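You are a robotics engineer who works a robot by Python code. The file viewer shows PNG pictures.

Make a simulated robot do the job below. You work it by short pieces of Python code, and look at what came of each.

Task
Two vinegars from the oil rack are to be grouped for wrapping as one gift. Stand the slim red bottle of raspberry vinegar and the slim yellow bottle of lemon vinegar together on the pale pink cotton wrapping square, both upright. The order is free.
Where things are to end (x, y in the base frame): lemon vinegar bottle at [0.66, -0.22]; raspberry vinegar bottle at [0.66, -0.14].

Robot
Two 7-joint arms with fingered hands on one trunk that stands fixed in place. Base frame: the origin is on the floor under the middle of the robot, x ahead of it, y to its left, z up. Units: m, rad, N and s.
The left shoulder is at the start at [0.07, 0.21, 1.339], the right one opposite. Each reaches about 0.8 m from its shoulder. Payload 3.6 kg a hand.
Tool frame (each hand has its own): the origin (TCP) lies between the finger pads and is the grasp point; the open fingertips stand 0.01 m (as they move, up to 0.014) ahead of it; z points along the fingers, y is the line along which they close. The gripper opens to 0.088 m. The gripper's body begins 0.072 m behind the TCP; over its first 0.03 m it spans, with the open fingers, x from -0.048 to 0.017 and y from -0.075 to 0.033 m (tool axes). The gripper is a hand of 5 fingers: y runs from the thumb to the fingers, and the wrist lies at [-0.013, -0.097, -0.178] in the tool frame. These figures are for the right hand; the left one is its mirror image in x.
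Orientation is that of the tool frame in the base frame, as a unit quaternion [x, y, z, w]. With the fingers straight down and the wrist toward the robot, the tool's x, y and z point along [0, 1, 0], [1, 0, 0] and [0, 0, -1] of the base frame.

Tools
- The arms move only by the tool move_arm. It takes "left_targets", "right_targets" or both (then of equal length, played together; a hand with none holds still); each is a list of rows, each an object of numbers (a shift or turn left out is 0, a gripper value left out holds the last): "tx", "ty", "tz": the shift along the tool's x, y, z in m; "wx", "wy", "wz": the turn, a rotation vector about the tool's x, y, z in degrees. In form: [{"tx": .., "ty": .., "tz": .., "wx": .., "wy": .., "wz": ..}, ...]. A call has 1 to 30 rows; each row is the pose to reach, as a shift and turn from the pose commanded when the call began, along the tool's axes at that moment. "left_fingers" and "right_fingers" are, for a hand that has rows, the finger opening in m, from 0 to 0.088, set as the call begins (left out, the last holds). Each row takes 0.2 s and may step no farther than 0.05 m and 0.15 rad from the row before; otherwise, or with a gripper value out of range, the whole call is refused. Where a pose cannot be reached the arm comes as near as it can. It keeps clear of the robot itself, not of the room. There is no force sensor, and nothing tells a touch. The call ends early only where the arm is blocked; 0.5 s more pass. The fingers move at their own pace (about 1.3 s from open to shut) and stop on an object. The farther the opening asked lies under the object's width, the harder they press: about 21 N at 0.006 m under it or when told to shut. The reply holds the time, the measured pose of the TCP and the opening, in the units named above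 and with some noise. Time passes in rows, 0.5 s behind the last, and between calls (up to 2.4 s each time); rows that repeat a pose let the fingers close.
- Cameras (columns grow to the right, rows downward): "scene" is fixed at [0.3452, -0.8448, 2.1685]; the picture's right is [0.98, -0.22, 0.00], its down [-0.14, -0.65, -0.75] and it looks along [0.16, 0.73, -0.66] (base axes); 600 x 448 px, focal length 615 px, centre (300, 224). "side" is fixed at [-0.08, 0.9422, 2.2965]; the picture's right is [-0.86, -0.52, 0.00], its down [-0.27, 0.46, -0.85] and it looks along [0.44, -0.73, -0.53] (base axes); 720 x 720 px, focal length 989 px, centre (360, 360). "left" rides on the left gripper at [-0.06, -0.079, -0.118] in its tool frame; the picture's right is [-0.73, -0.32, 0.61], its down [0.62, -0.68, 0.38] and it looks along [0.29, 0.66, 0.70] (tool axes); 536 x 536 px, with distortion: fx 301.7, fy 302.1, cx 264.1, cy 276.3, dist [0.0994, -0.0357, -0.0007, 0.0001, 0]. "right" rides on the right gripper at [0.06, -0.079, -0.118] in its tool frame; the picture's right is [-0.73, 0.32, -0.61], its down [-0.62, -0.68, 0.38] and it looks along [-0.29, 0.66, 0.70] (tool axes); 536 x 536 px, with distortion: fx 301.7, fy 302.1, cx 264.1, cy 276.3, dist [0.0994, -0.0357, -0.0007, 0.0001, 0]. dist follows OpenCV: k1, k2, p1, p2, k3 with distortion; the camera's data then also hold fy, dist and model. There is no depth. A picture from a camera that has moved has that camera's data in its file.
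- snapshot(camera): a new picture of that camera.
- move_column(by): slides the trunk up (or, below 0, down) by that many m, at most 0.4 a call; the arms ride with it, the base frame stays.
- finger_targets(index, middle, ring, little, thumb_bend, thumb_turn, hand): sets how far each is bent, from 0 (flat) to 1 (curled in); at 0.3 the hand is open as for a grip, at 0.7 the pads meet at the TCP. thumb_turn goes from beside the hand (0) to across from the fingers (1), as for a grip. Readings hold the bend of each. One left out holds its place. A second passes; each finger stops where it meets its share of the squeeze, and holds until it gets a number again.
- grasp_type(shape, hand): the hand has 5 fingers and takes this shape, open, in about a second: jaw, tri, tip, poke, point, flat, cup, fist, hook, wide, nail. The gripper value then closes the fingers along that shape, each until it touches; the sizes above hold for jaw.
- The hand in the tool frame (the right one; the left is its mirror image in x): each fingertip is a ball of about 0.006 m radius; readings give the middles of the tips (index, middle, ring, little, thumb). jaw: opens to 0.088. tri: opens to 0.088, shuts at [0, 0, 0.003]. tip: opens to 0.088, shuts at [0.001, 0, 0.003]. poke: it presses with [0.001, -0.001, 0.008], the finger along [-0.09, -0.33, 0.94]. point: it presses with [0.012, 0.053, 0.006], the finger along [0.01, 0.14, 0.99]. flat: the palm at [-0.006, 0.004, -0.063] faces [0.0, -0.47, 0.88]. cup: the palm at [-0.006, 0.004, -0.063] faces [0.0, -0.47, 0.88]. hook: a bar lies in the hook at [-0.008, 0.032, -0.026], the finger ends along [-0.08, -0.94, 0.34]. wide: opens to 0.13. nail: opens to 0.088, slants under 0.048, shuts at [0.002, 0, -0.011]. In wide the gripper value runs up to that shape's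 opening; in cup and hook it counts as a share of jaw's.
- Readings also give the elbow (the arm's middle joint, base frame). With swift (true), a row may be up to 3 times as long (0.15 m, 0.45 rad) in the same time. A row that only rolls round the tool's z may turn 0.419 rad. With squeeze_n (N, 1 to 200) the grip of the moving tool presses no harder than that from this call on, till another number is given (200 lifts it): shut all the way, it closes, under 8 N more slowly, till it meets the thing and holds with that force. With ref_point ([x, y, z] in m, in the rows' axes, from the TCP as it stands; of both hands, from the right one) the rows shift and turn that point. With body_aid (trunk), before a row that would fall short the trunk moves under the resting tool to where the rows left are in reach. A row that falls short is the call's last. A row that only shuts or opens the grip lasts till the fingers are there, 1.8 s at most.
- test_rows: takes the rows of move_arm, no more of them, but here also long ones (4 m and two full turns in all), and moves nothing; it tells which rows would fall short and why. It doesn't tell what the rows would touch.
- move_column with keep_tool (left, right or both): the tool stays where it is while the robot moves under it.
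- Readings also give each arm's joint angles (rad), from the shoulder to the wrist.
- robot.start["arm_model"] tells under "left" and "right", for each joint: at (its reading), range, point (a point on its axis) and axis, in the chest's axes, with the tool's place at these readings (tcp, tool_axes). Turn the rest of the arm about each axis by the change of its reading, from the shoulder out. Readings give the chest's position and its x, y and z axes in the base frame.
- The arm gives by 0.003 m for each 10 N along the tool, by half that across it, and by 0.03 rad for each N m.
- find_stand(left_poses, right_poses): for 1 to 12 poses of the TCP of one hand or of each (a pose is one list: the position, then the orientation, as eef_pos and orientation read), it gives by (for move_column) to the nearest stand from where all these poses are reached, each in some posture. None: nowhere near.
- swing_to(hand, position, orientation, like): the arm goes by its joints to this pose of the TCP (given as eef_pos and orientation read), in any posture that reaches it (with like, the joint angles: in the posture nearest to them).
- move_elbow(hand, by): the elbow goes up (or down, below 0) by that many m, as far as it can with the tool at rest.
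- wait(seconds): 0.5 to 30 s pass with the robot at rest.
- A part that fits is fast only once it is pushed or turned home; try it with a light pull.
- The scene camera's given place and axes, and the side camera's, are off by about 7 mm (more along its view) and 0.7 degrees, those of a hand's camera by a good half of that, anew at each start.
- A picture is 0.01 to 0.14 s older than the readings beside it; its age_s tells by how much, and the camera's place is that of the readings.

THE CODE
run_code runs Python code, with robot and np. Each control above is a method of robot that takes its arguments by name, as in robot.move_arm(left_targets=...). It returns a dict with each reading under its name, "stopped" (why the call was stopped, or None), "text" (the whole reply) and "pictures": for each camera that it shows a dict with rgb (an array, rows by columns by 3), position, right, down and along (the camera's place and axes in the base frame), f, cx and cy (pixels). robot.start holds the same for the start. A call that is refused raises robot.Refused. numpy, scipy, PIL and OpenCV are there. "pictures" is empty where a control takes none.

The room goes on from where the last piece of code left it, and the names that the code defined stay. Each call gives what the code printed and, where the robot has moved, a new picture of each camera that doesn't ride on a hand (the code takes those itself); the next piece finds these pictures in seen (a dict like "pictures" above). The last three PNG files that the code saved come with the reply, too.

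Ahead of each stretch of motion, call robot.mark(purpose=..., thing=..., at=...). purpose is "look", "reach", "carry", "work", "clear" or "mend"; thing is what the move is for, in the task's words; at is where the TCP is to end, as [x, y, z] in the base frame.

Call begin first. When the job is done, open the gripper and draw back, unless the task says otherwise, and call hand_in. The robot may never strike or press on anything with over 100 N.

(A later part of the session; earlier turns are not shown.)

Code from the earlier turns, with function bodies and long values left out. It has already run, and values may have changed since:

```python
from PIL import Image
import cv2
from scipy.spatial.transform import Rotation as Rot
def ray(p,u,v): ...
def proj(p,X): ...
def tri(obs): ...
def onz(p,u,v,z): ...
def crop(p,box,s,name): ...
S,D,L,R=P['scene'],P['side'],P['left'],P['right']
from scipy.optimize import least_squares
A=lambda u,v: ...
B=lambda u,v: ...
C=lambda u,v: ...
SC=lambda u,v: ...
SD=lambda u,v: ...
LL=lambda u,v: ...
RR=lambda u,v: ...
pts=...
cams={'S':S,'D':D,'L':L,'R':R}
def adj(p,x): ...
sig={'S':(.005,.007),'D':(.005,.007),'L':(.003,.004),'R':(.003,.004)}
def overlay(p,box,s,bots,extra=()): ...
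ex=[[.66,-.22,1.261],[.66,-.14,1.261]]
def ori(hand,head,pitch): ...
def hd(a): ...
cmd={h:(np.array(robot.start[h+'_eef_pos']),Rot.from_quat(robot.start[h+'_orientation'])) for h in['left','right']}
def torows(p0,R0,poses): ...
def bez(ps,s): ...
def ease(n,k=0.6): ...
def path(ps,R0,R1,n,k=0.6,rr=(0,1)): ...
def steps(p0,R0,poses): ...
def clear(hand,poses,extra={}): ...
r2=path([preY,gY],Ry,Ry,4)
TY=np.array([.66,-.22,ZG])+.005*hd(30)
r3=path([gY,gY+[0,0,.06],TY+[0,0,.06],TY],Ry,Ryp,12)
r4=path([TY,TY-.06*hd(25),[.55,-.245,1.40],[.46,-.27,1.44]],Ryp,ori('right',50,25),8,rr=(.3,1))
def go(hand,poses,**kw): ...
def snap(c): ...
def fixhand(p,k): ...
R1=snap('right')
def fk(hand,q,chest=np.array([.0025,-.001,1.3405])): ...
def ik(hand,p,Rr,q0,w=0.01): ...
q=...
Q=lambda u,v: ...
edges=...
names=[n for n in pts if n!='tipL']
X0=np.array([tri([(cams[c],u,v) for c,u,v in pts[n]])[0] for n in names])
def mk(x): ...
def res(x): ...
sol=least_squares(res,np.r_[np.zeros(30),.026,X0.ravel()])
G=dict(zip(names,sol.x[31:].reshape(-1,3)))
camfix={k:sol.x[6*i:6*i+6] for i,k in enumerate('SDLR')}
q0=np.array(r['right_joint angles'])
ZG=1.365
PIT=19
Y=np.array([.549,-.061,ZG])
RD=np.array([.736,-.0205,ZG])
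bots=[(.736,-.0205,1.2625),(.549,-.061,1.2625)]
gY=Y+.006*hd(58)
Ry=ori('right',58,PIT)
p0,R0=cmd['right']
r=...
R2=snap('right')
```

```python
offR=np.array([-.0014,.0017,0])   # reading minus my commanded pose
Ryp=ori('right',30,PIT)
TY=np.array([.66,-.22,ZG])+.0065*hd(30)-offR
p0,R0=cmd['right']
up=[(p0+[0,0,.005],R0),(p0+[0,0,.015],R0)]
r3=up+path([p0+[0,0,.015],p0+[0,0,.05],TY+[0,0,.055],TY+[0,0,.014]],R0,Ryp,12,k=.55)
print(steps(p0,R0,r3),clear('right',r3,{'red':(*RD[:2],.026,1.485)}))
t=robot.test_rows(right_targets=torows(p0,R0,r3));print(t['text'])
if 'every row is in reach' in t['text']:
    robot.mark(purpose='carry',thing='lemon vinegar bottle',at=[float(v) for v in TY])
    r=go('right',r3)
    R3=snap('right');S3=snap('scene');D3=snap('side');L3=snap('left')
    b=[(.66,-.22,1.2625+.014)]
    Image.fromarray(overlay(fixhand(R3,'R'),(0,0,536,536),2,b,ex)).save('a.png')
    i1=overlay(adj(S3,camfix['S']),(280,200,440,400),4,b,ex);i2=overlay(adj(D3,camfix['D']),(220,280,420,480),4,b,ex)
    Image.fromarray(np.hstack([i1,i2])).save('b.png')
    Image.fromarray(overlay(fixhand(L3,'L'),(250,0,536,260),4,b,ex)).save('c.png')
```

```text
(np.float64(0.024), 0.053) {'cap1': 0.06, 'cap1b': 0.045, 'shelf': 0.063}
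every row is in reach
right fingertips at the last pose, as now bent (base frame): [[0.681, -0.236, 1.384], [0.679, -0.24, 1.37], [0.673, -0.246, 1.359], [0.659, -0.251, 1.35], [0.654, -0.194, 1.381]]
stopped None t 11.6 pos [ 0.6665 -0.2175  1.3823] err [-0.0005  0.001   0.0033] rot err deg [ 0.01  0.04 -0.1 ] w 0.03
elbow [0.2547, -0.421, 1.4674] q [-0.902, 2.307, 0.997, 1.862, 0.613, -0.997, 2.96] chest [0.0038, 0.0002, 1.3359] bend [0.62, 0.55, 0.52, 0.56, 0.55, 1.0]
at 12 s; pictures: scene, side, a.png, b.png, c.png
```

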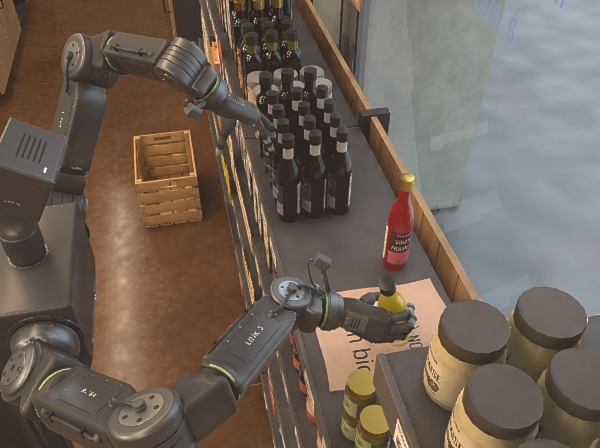

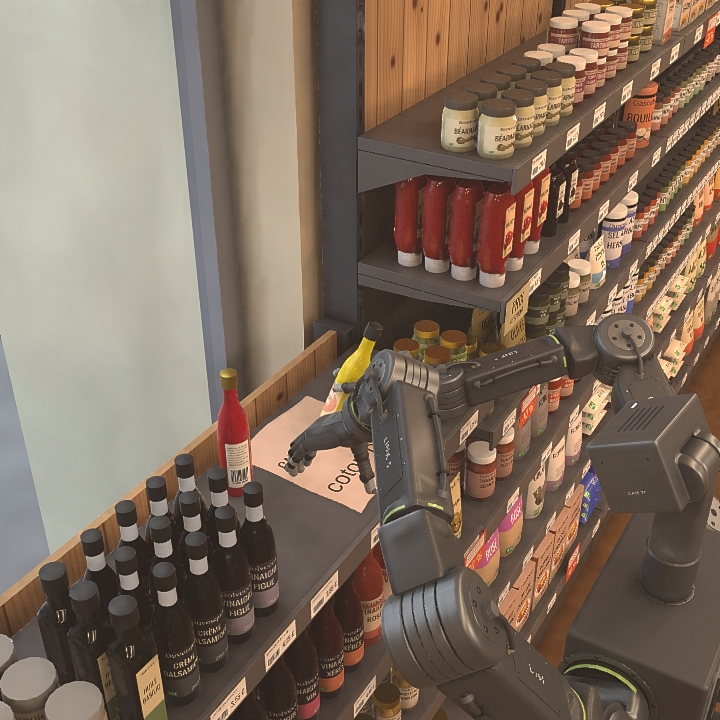

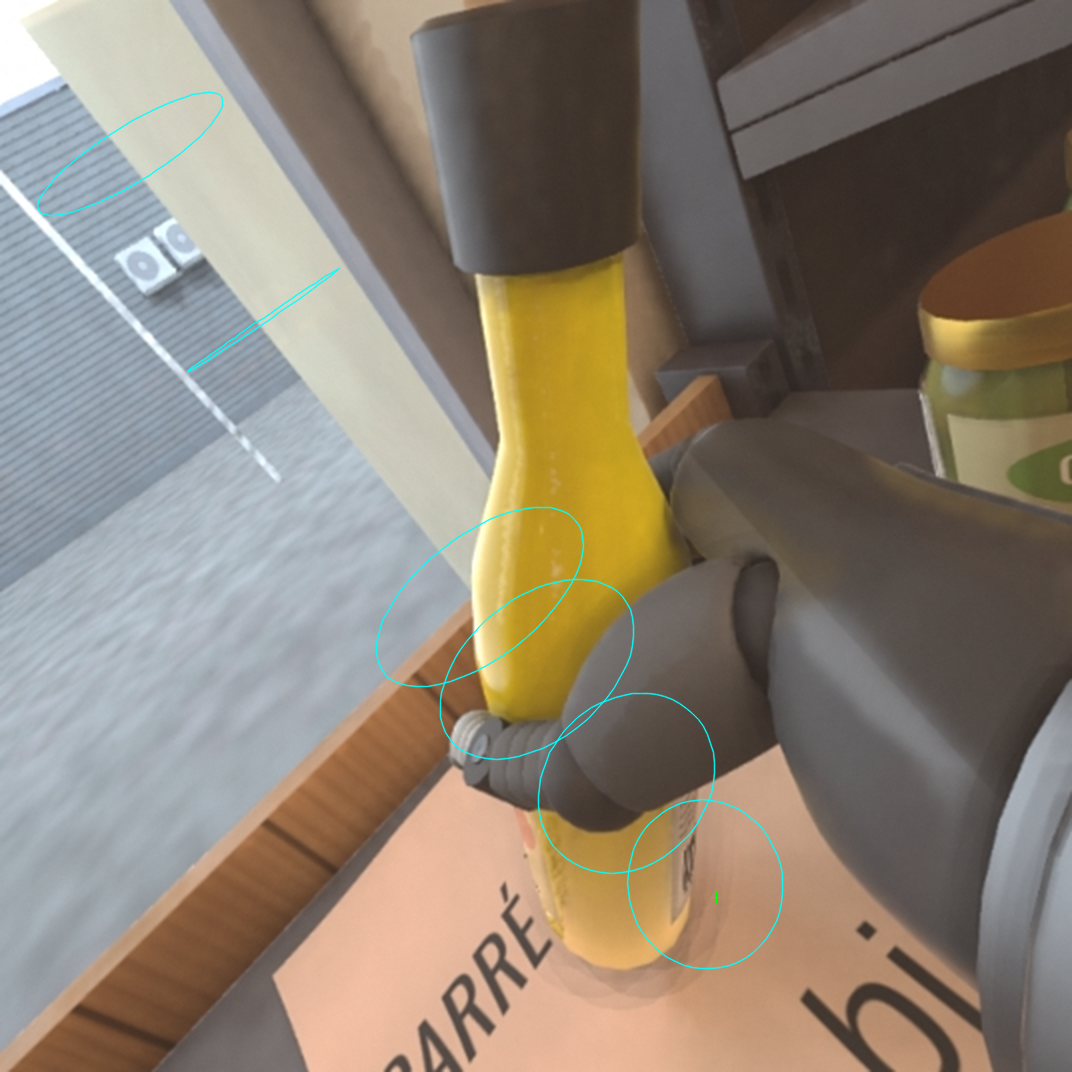

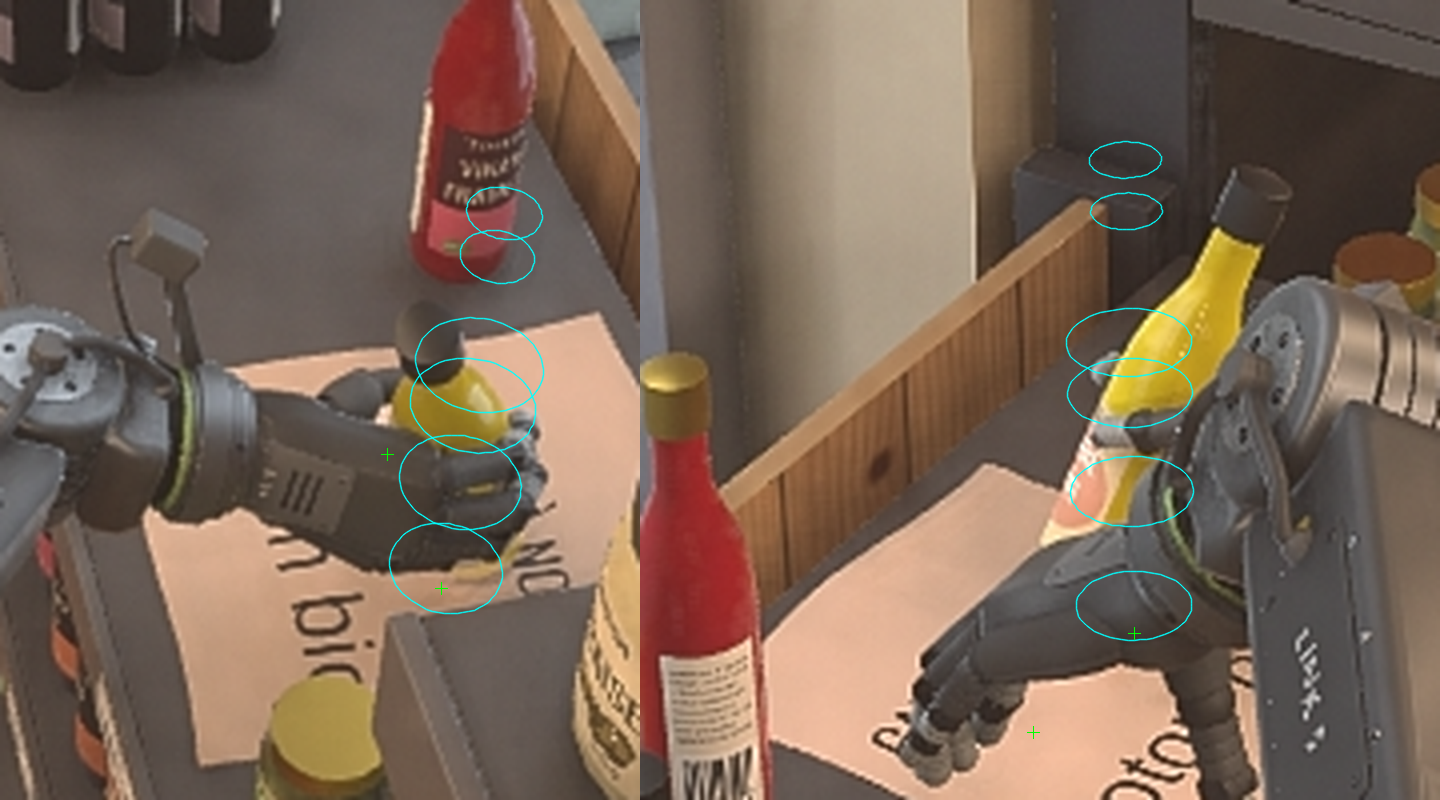

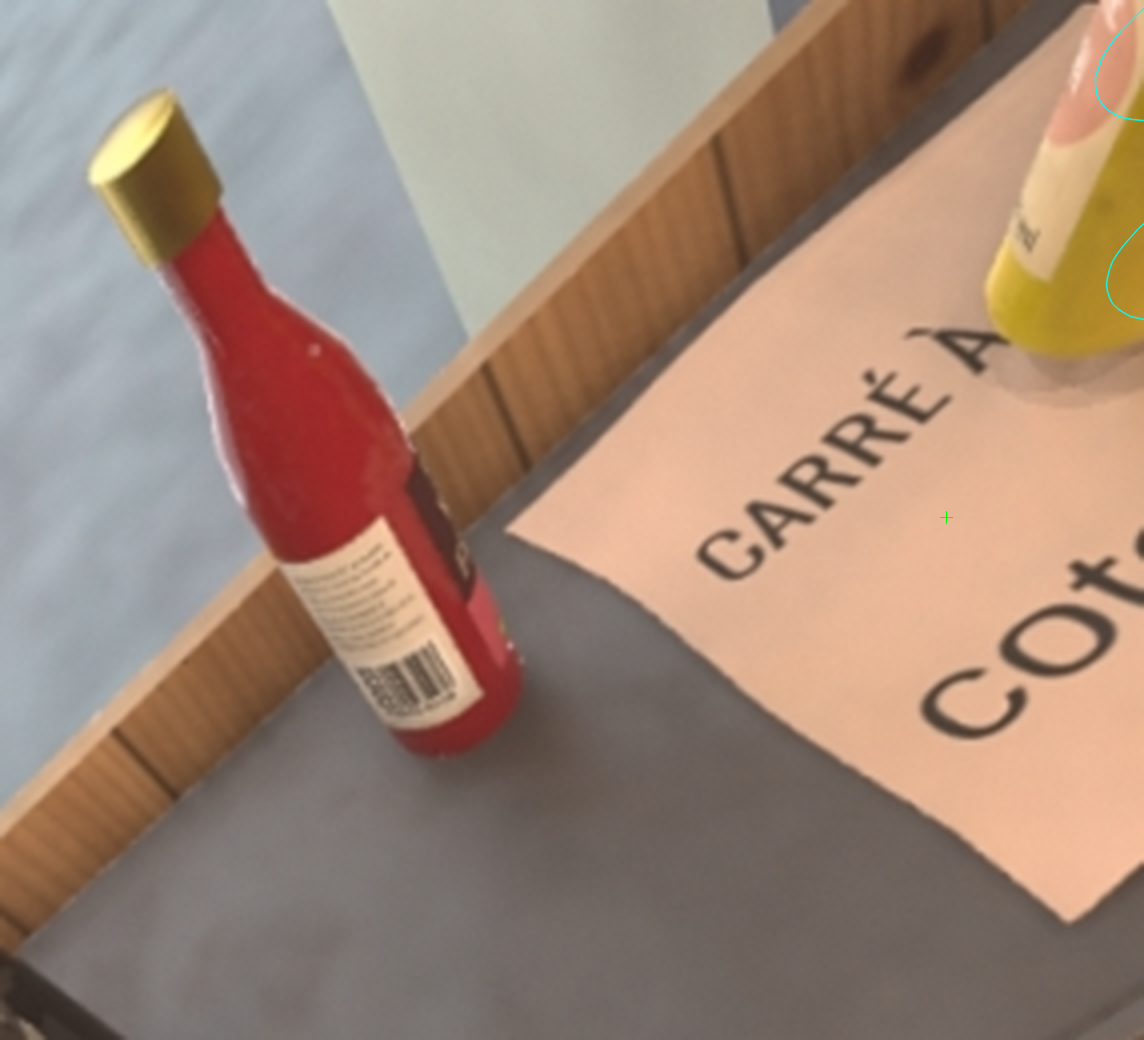

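```python
cS,cD,cL,cR=adj(S3,camfix['S']),adj(D3,camfix['D']),fixhand(L3,'L'),fixhand(R3,'R')
def fitbottle(x0,edges,tops,capbs=()):
    # x: base xyz, tilt ax, ay
    def axis(x):
        a=np.array([x[3],x[4],1.]);return a/np.linalg.norm(a)
    def f(x):
        a=axis(x);r=[]
        for p,u,v,rad in edges:
            o,d=ray(p,u,v);n=np.cross(d,a);n/=np.linalg.norm(n)
            r.append((abs(n@(x[:3]-o))-rad)/.001)
        for p,u,v,h,s in tops:
            o,d=ray(p,u,v);X=x[:3]+a*h
            r+=list(np.cross(X-o,d)/s)
        return np.array(r)
    s=least_squares(f,x0);a=axis(s.x)
    print('base',np.round(s.x[:3],4),'axis',np.round(a,3),'tilt',round(np.degrees(np.arccos(a[2])),1),'cost',round(s.cost,1))
    return s.x[:3],a
def overlay2(p,box,s,base,a,extra=()):
    im=np.array(Image.fromarray(p['rgb']).crop(box).resize(((box[2]-box[0])*s,(box[3]-box[1])*s),Image.LANCZOS))
    t=np.linspace(0,2*np.pi,60);e1=np.cross(a,[0,1,0]);e1/=np.linalg.norm(e1);e2=np.cross(a,e1)
    for h,rr in [(0.0,.023),(.006,.025),(.06,.025),(.125,.025),(.199,.0128),(.2215,.0128)]:
        uv=(proj(p,base+a*h+rr*(np.outer(np.cos(t),e1)+np.outer(np.sin(t),e2)))-box[:2])*s
        cv2.polylines(im,[np.round(uv).astype(np.int32)],True,(0,255,255),1,cv2.LINE_AA)
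    for X in extra:
        uv=(proj(p,X)[0]-box[:2])*s
        cv2.drawMarker(im,tuple(int(t) for t in uv),(0,255,0),cv2.MARKER_CROSS,12,1)
    return im
sd=lambda u,v:(cD,220+(u-640)/4,280+v/4)
sc=lambda u,v:(cS,280+u/4,200+v/4)
ll=lambda u,v:(cL,250+u/4,v/4)
rr=lambda u,v:(cR,u/2,v/2)
E=[(*rr(418,70),.0128),(*rr(452,250),.0128),(*rr(640,30),.0128),(*rr(639,220),.0128),(*rr(482,690),.025),(*rr(520,830),.025),(*rr(543,905),.025),(*rr(698,820),.025),
(*sd(1044,535),.025),(*sd(1090,430),.025),(*sd(1214,215),.0128),(*sd(1283,222),.0128),(*ll(1000,250),.025),(*ll(1060,105),.025),(*ll(1095,25),.025)]
T=[(*sc(423,325),.2215,.0015),(*sd(1264,184),.2215,.0015),(*rr(547,238),.199,.002)]
bb,ax=fitbottle([.69,-.2,1.28,-.4,-.3],E,T)
Image.fromarray(overlay2(cR,(0,0,536,536),2,bb,ax,ex)).save('a.png')
Image.fromarray(np.hstack([overlay2(cS,(280,200,440,400),4,bb,ax,ex),overlay2(cD,(220,280,420,480),4,bb,ax,ex)])).save('b.png')
Image.fromarray(overlay2(cL,(400,0,536,160),5,bb,ax,ex)).save('c.png')
pm=np.array(r['right_eef_pos']);Rm=Rot.from_quat(r['right_orientation'])
print('in tool',Rm.inv().apply(bb-pm),Rm.inv().apply(ax),r['right_fingertips'])
```

```text
base [ 0.6776 -0.1978  1.2781] axis [-0.278 -0.253  0.927] tilt 22.1 cost 4.8
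in tool [-0.09212186 -0.01146961  0.05236126] [ 0.75626269  0.08038696 -0.64931093] [[0.0045, 0.0154, 0.0023], [-0.0096, 0.0223, 0.0034], [-0.0238, 0.0261, 0.0005], [-0.0359, 0.0246, -0.0098], [0.0002, -0.0202, 0.002]]
at 12 s; pictures: a.png, b.png, c.png
```

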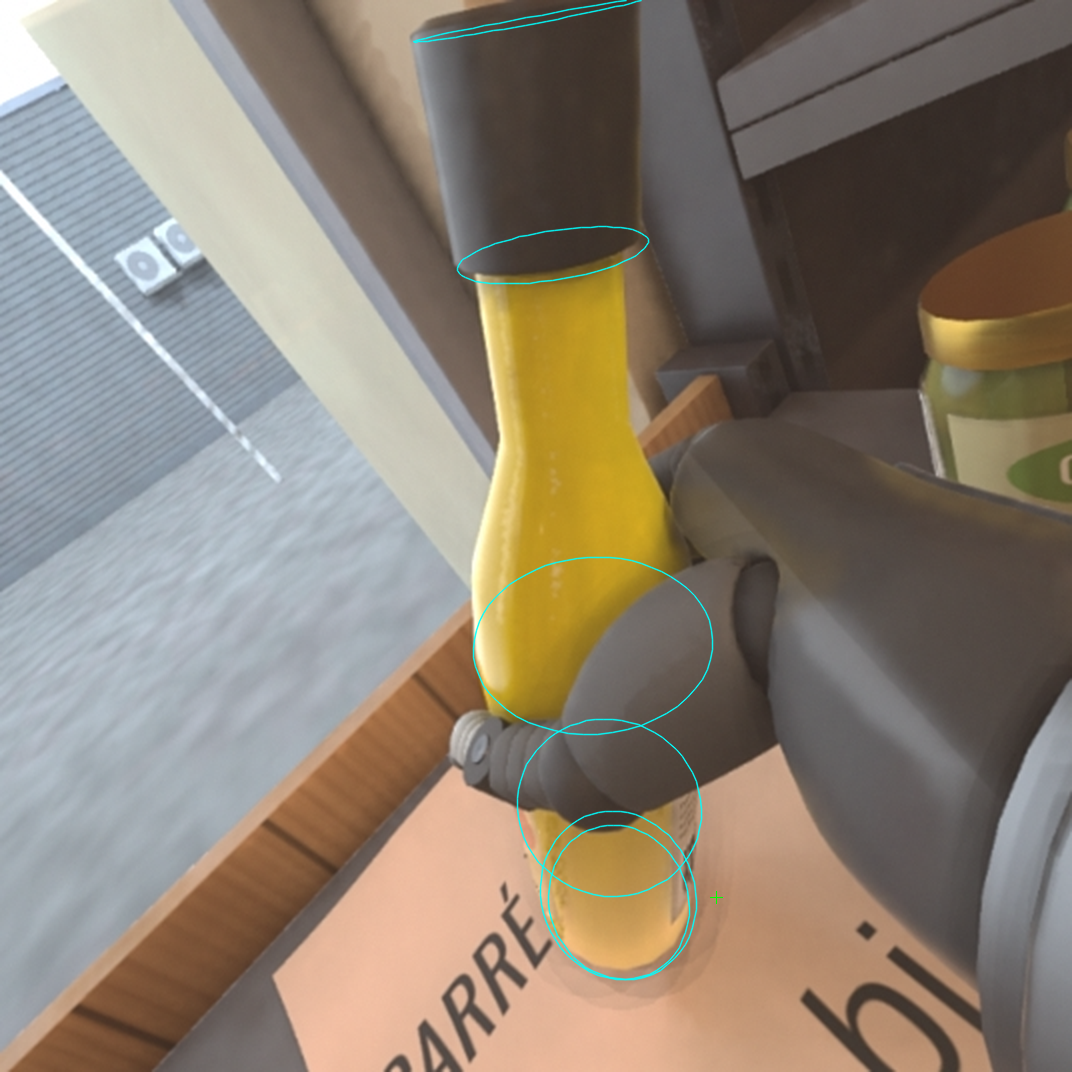

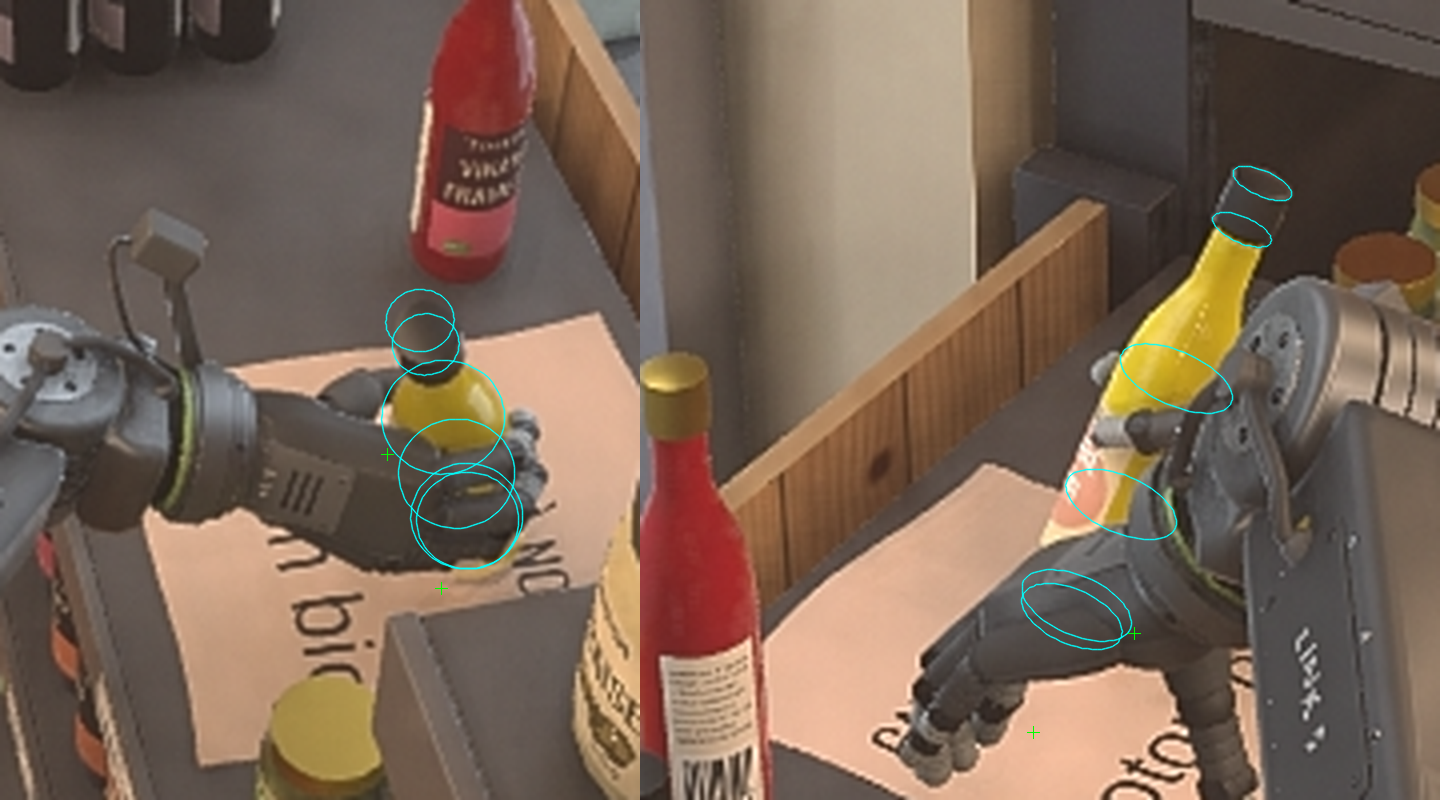

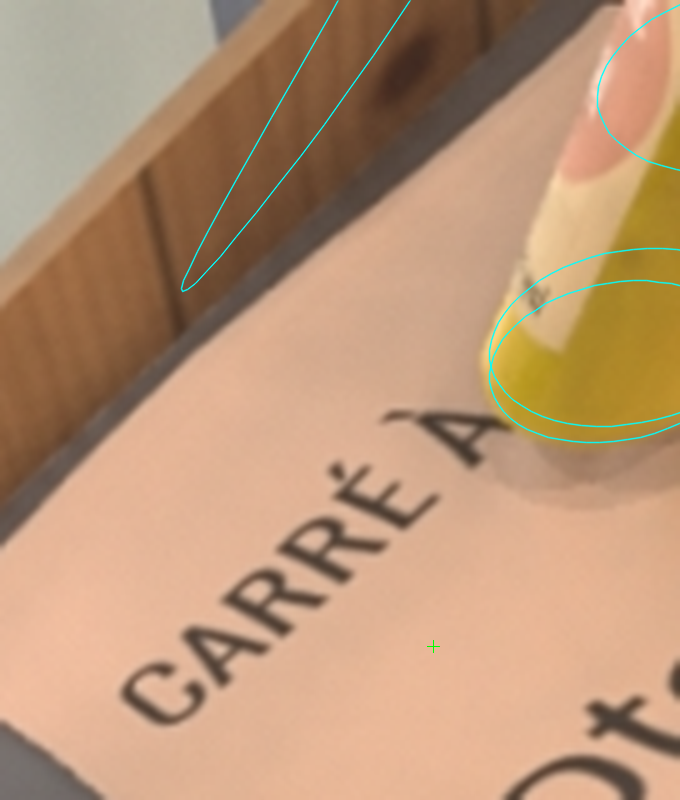

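```python
def align(a):
    v=np.cross(a,[0,0,1.]);return Rot.from_rotvec(v/np.linalg.norm(v)*np.arccos(a[2]))
def carry_base(hand,off,base,Ra,newbase,n,bump=0,k=.6):
    p0,R0=cmd[hand];bt=R0.inv().apply(base-(p0+off))
    out=[]
    for s in ease(n,k):
        Rr=Rot.from_rotvec(Ra.as_rotvec()*s)*R0
        b=base+(np.array(newbase)-base)*s+[0,0,bump*np.sin(np.pi*s)]
        out.append((b-Rr.apply(bt)-off,Rr))
    return out
offR=np.array([-.001,.0015,.002])
m=carry_base('right',offR,bb,align(ax),[.66,-.22,1.272],7,bump=.004)
p0,R0=cmd['right']
print(steps(p0,R0,m),clear('right',m),m[-1][0])
t=robot.test_rows(right_targets=torows(p0,R0,m));print(t['text'])
if 'every row is in reach' in t['text']:
    robot.mark(purpose='mend',thing='lemon vinegar bottle',at=[float(v) for v in m[-1][0]])
    r=go('right',m)
    cS,cD,cL,cR=adj(snap('scene'),camfix['S']),adj(snap('side'),camfix['D']),fixhand(snap('left'),'L'),fixhand(snap('right'),'R')
    b0=np.array([.66,-.22,1.272]);up_=np.array([0,0,1.])
    Image.fromarray(overlay2(cR,(0,0,536,536),2,b0,up_,ex)).save('a.png')
    Image.fromarray(np.hstack([overlay2(cS,(280,200,440,400),4,b0,up_,ex),overlay2(cD,(220,280,420,480),4,b0,up_,ex)])).save('b.png')
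```

```text
(np.float64(0.004), 0.074) {'cap1': 0.06, 'cap1b': 0.045, 'shelf': 0.074} [ 0.67916449 -0.21354125  1.3733762 ]
every row is in reach
right fingertips at the last pose, as now bent (base frame): [[0.689, -0.223, 1.378], [0.685, -0.234, 1.367], [0.678, -0.244, 1.359], [0.664, -0.25, 1.356], [0.668, -0.194, 1.372]]
stopped None t 13.5 pos [ 0.6777 -0.2122  1.3742] err [-0.0015  0.0013  0.0008] rot err deg [ 0.04 -0.14  0.03] w 0.0294
elbow [0.2704, -0.3796, 1.4957] q [-0.819, 2.484, 0.935, 1.658, 1.044, -1.037, 2.48] chest [0.0039, 0.0006, 1.3359] bend [0.61, 0.55, 0.52, 0.55, 0.55, 1.0]
at 13 s; pictures: scene, side, a.png, b.png
```

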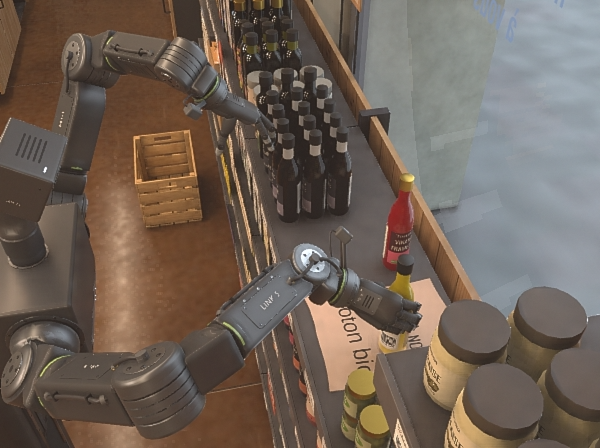

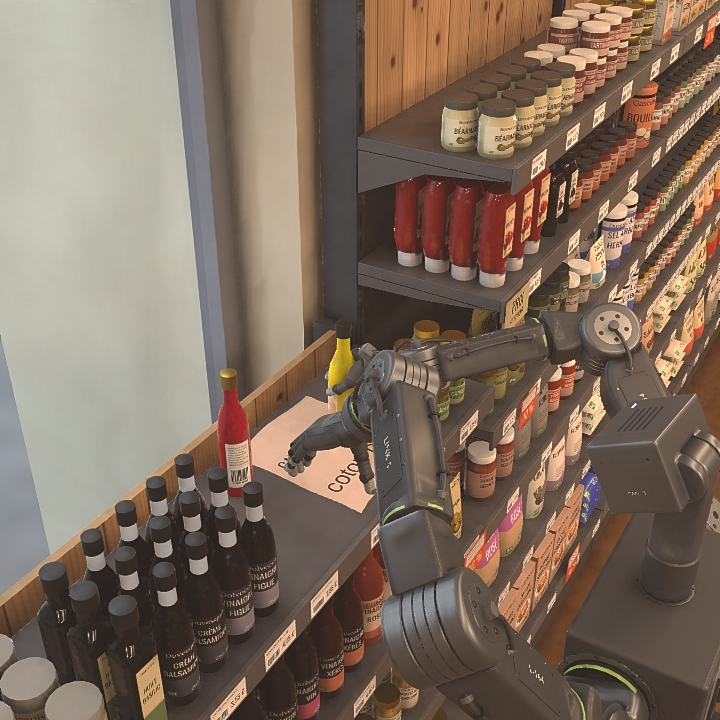

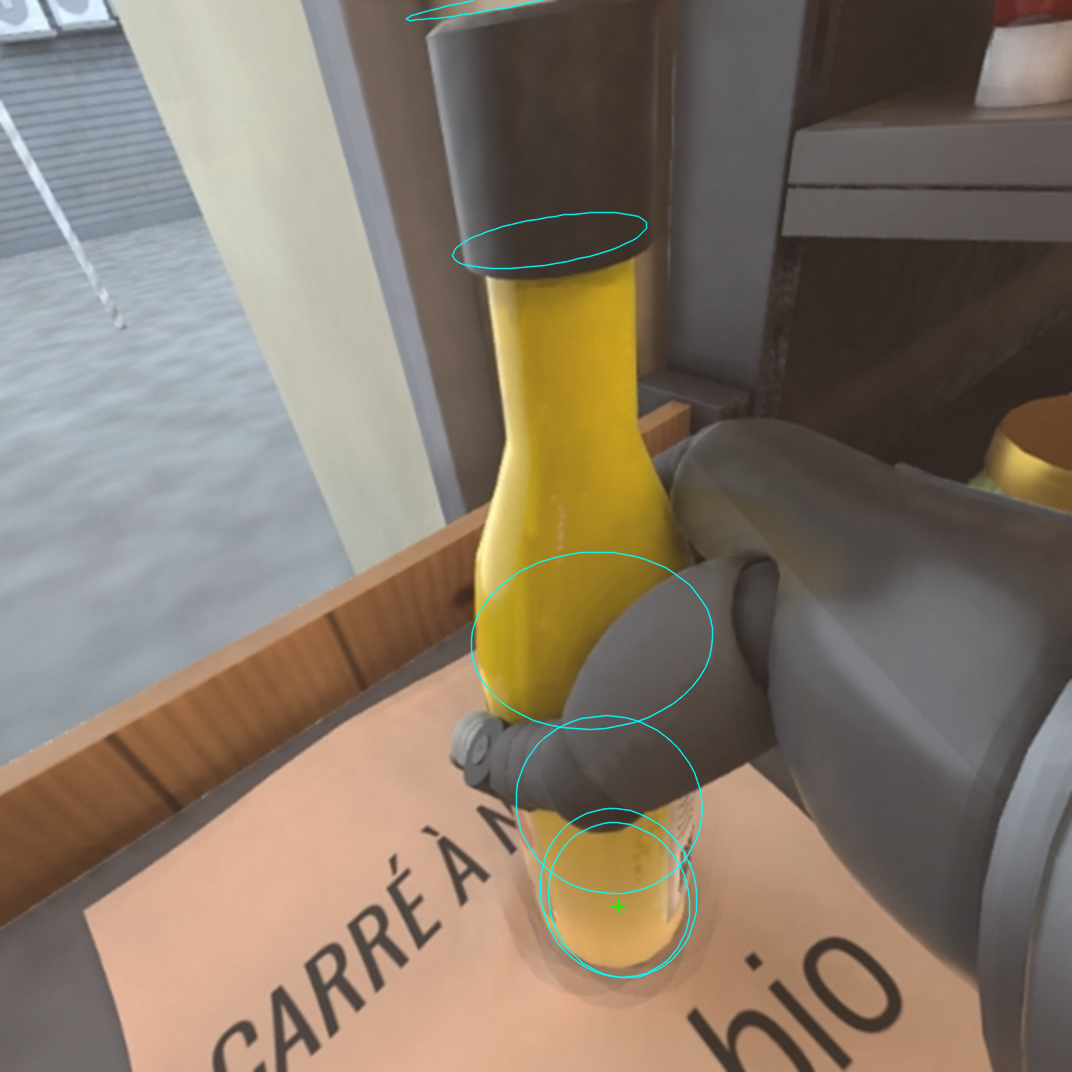

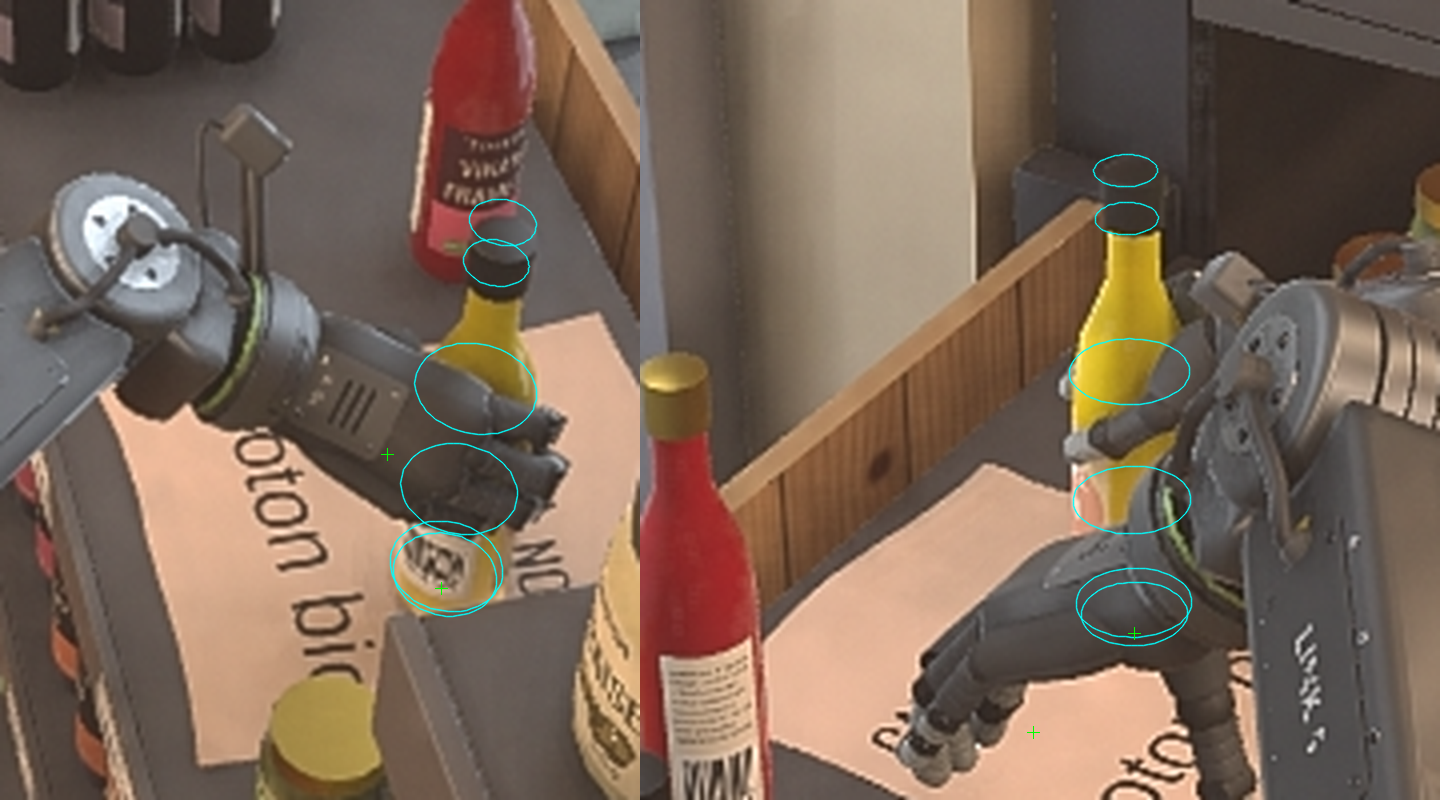

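```python
sd=lambda u,v:(cD,220+(u-640)/4,280+v/4)
sc=lambda u,v:(cS,280+u/4,200+v/4)
rr=lambda u,v:(cR,u/2,v/2)
E=[(*rr(432,70),.0128),(*rr(461,250),.0128),(*rr(657,30),.0128),(*rr(651,220),.0128),(*rr(485,690),.025),(*rr(518,830),.025),(*rr(540,905),.025),(*rr(696,820),.025),
(*sd(1071,400),.025),(*sd(1073,520),.025),(*sd(1101,215),.0128),(*sd(1164,215),.0128),(*sc(393,580),.025),(*sc(506,560),.025)]
T=[(*sc(503,238),.2215,.0015),(*sd(1131,175),.2215,.0015),(*rr(556,252),.199,.002)]
bb,ax=fitbottle([.66,-.22,1.27,0,0],E,T)
dz=float(np.clip(bb[2]-1.2635+.002,.006,.011));print(dz)
p0,R0=cmd['right']
Ra=align(ax) if ax[2]<np.cos(np.radians(.5)) else Rot.identity()
m=carry_base('right',offR,bb,Ra,[bb[0],bb[1],bb[2]-dz],4)
robot.mark(purpose='carry',thing='lemon vinegar bottle',at=[float(v) for v in m[-1][0]])
r=go('right',m)
cS,cD,cR=adj(snap('scene'),camfix['S']),adj(snap('side'),camfix['D']),fixhand(snap('right'),'R')
b0=np.array([.66,-.22,1.2635])
Image.fromarray(overlay2(cR,(0,0,536,536),2,b0,up_,ex)).save('a.png')
Image.fromarray(np.hstack([overlay2(cS,(280,200,440,400),4,b0,up_,ex),overlay2(cD,(220,280,420,480),4,b0,up_,ex)])).save('b.png')
```

```text
base [ 0.6619 -0.2199  1.2683] axis [-0.012 -0.009  1.   ] tilt 0.9 cost 6.2
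0.006805584243671168
stopped None t 14.6 pos [ 0.6796 -0.2108  1.3674] err [-0.0009  0.0018  0.0011] rot err deg [0.09 0.32 0.05] w 0.0294
elbow [0.2717, -0.3759, 1.4967] q [-0.827, 2.494, 0.932, 1.649, 1.056, -1.038, 2.47] chest [0.0038, 0.0005, 1.336] bend [0.61, 0.55, 0.52, 0.55, 0.55, 1.0]
at 15 s; pictures: scene, side, a.png, b.png
```

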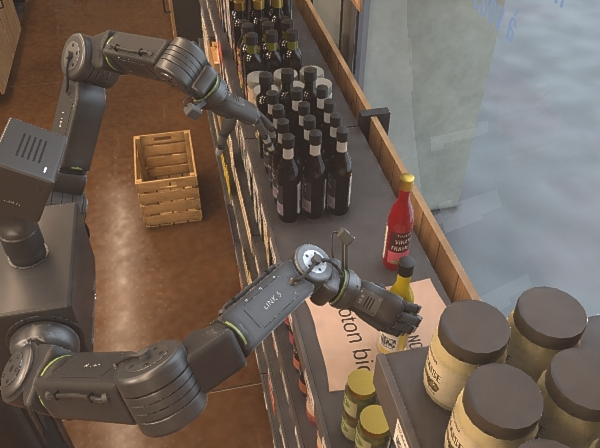

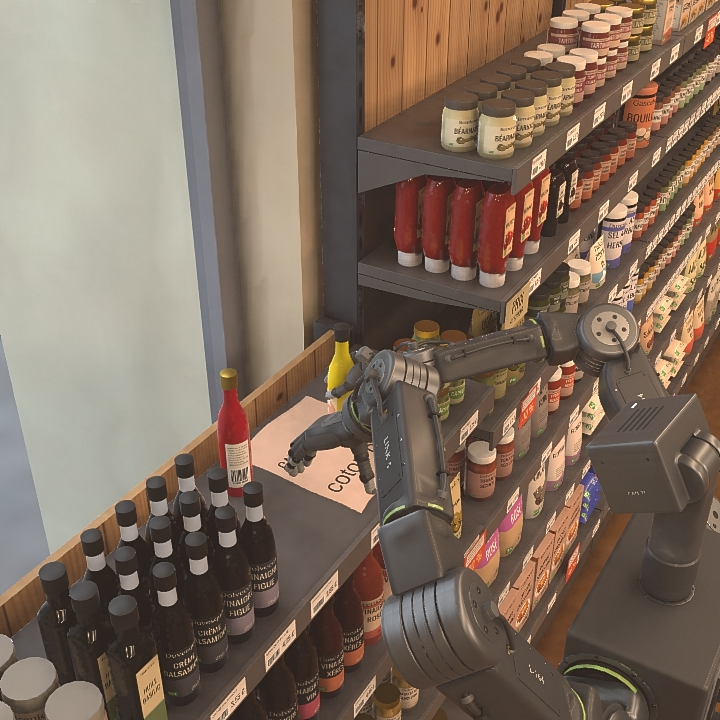

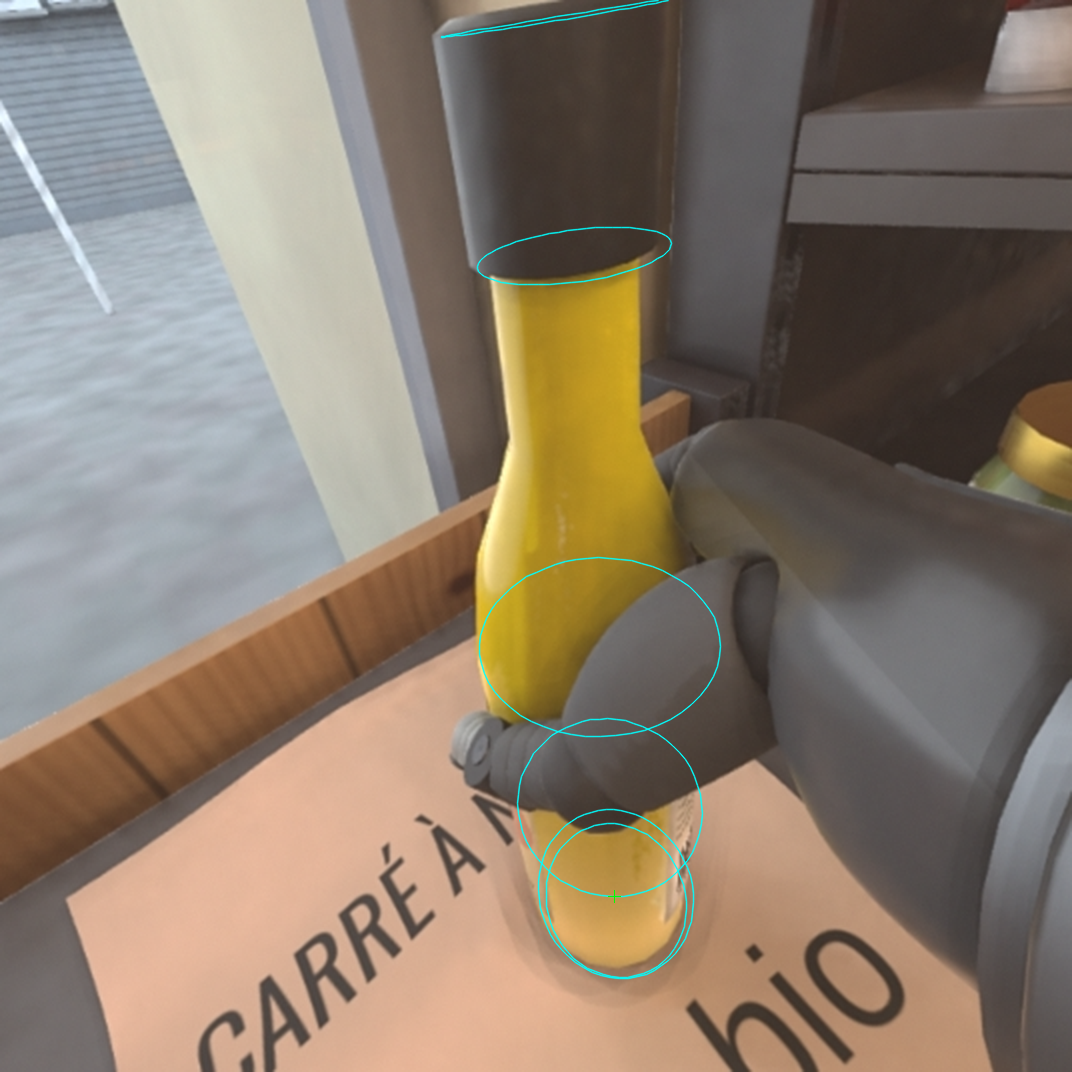

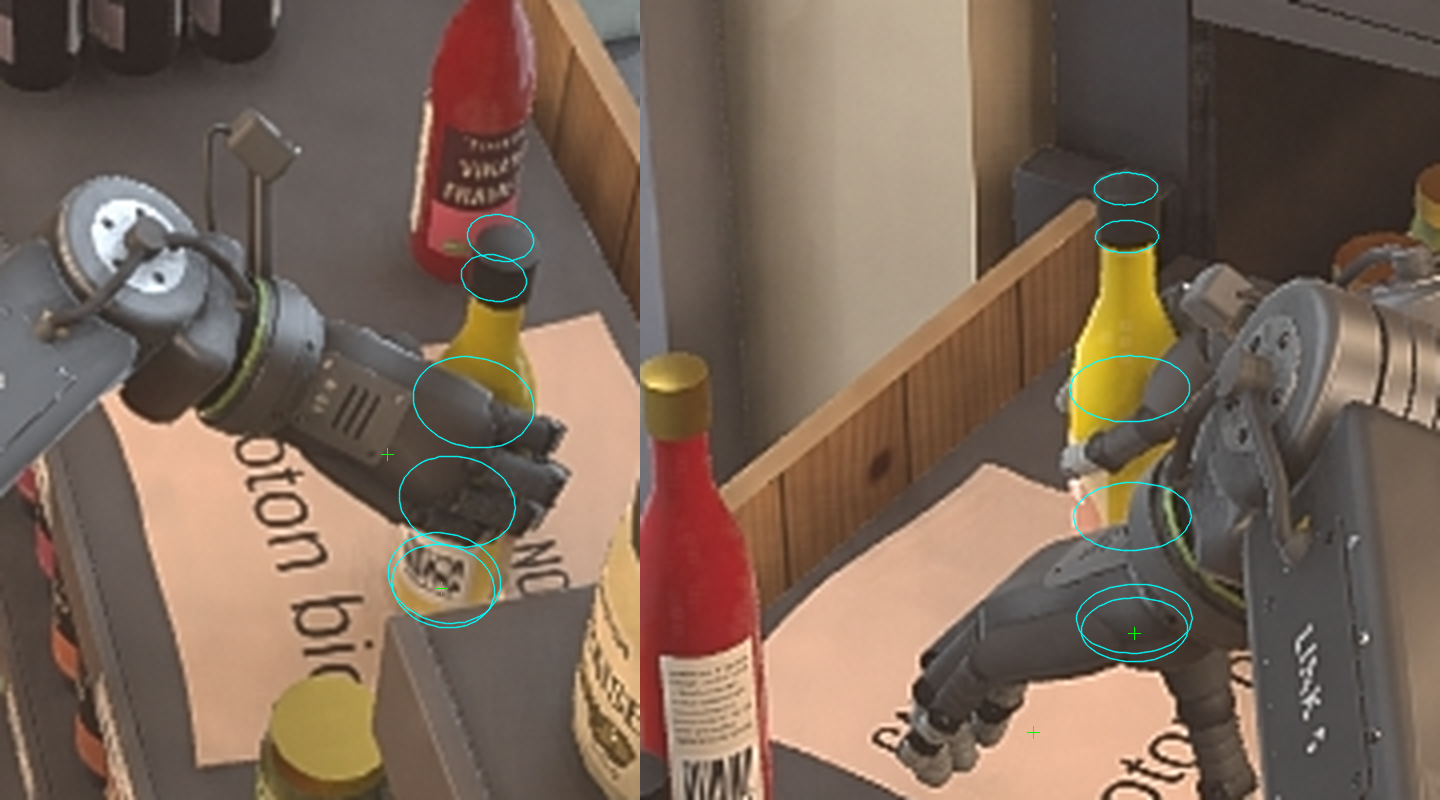

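```python
pS,RS=np.array(r['right_eef_pos']),Rot.from_quat(r['right_orientation'])
bS=np.array([.6618,-.2199,1.263])
zz=RS.apply([0,0,1]);yy=RS.apply([0,1,0]);headS=np.degrees(np.arctan2(zz[1],zz[0]))
print('heading',headS,'pitch',np.degrees(-np.arcsin(zz[2])),'y',yy,'tcp-base',pS-bS)
p0,R0=cmd['right']
hb=np.degrees(np.arctan2(yy[1],yy[0]))+90
print(hb)
r4=path([p0,p0-.06*hd(hb-3)+[0,0,.015],[.56,-.25,1.43],[.47,-.28,1.45]],R0,ori('right',42,40),9,k=.7,rr=(.3,1))
print(steps(p0,R0,r4),[clear('right',[x],{'yel':(.662,-.22,.025,1.485)}) for x in r4])
t=robot.test_rows(right_targets=torows(p0,R0,r4));print(t['text'])
if 'every row is in reach' in t['text'] and clear('right',r4).get('cap1',1)>.02 and clear('right',r4).get('cap1b',1)>.02:
    robot.mark(purpose='clear',thing='lemon vinegar bottle',at=[float(v) for v in r4[-1][0]])
    r=go('right',[cmd['right']],right_fingers=0.088)
    cR=fixhand(snap('right'),'R')
    Image.fromarray(overlay2(cR,(0,0,536,536),2,b0,up_,ex)).save('a.png')
```

```text
heading 27.048972827744148 pitch 41.57444119717078 y [ 0.51370032 -0.85444113  0.07773243] tcp-base [0.0178 0.0091 0.1044]
31.014792950528992
(np.float64(0.037), 0.047) [{'cap1': 0.064, 'cap1b': 0.044, 'yel': 0.007, 'shelf': 0.074}, {'cap1': 0.047, 'cap1b': 0.031, 'yel': 0.016}, {'cap1': 0.033, 'cap1b': 0.023, 'yel': 0.022}, {'cap1': 0.017, 'cap1b': 0.019, 'cap2': 0.075, 'yel': 0.039}, {'cap1': 0.009, 'cap1b': 0.031, 'cap2': 0.068, 'yel': 0.063}, {'cap1': 0.013, 'cap1b': 0.048, 'cap2': 0.065}, {'cap1': 0.023, 'cap1b': 0.068, 'cap2': 0.07}, {'cap1': 0.036, 'cap2': 0.077}, {'cap1': 0.044}]
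every row is in reach
right fingertips at the last pose, as now bent (base frame): [[0.483, -0.287, 1.453], [0.48, -0.297, 1.442], [0.474, -0.308, 1.433], [0.462, -0.317, 1.431], [0.456, -0.263, 1.45]]
at 15 s; pictures: scene, side
```

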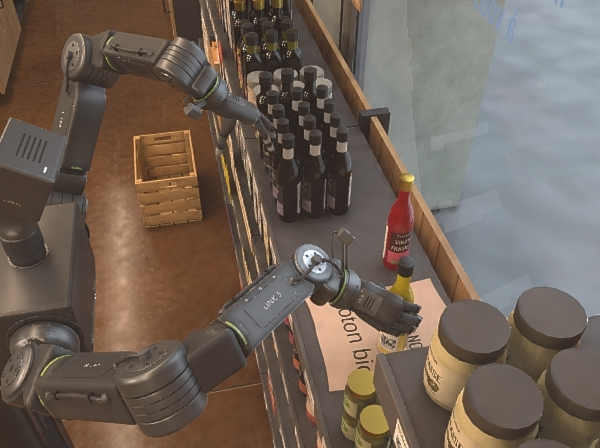

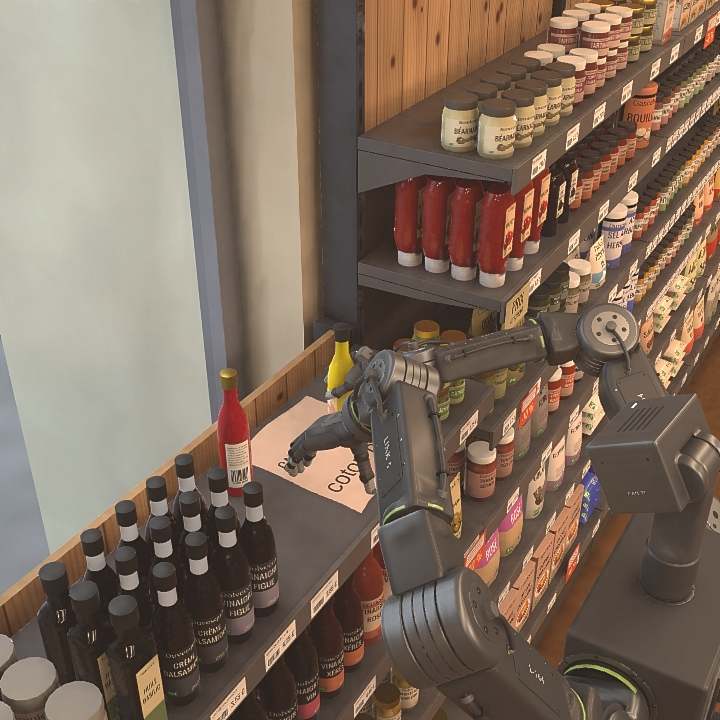

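```python
p0,R0=cmd['right']
r4=path([p0,p0-.06*hd(24)+[0,0,.04],[.57,-.235,1.455],[.47,-.27,1.465]],R0,ori('right',40,40),9,k=.7,rr=(.35,1))
print(steps(p0,R0,r4),[clear('right',[x],{'yel':(.662,-.22,.025,1.485)}) for x in r4])
t=robot.test_rows(right_targets=torows(p0,R0,r4));print(t['text'])
if 'every row is in reach' in t['text'] and clear('right',r4).get('cap1',1)>.025 and clear('right',r4).get('cap1b',1)>.025:
    robot.mark(purpose='clear',thing='lemon vinegar bottle',at=[float(v) for v in r4[-1][0]])
    r=go('right',[cmd['right']],right_fingers=0.088)
    cR=fixhand(snap('right'),'R')
    Image.fromarray(overlay2(cR,(0,0,536,536),2,b0,up_,ex)).save('a.png')
```

```text
(np.float64(0.038), 0.043) [{'cap1': 0.065, 'cap1b': 0.045, 'yel': 0.005, 'shelf': 0.078}, {'cap1': 0.052, 'cap1b': 0.035, 'yel': 0.014}, {'cap1': 0.043, 'cap1b': 0.029, 'yel': 0.015}, {'cap1': 0.036, 'cap1b': 0.029, 'yel': 0.03}, {'cap1': 0.031, 'cap1b': 0.041, 'yel': 0.054}, {'cap1': 0.033, 'cap1b': 0.059}, {'cap1': 0.041, 'cap1b': 0.079}, {'cap1': 0.051}, {'cap1': 0.057}]
every row is in reach
right fingertips at the last pose, as now bent (base frame): [[0.483, -0.278, 1.468], [0.479, -0.288, 1.457], [0.473, -0.298, 1.448], [0.461, -0.307, 1.446], [0.456, -0.252, 1.465]]
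stopped None t 16.2 pos [ 0.6795 -0.2105  1.3673] err [-0.001   0.0021  0.001 ] rot err deg [ 0.01 -0.19 -0.05] w 0.0863
elbow [0.2698, -0.3755, 1.4986] q [-0.829, 2.494, 0.93, 1.651, 1.044, -1.037, 2.478] chest [0.0025, -0.0002, 1.338] bend [0.31, 0.3, 0.3, 0.33, 0.3, 0.98]
at 16 s; pictures: scene, side, a.png
```

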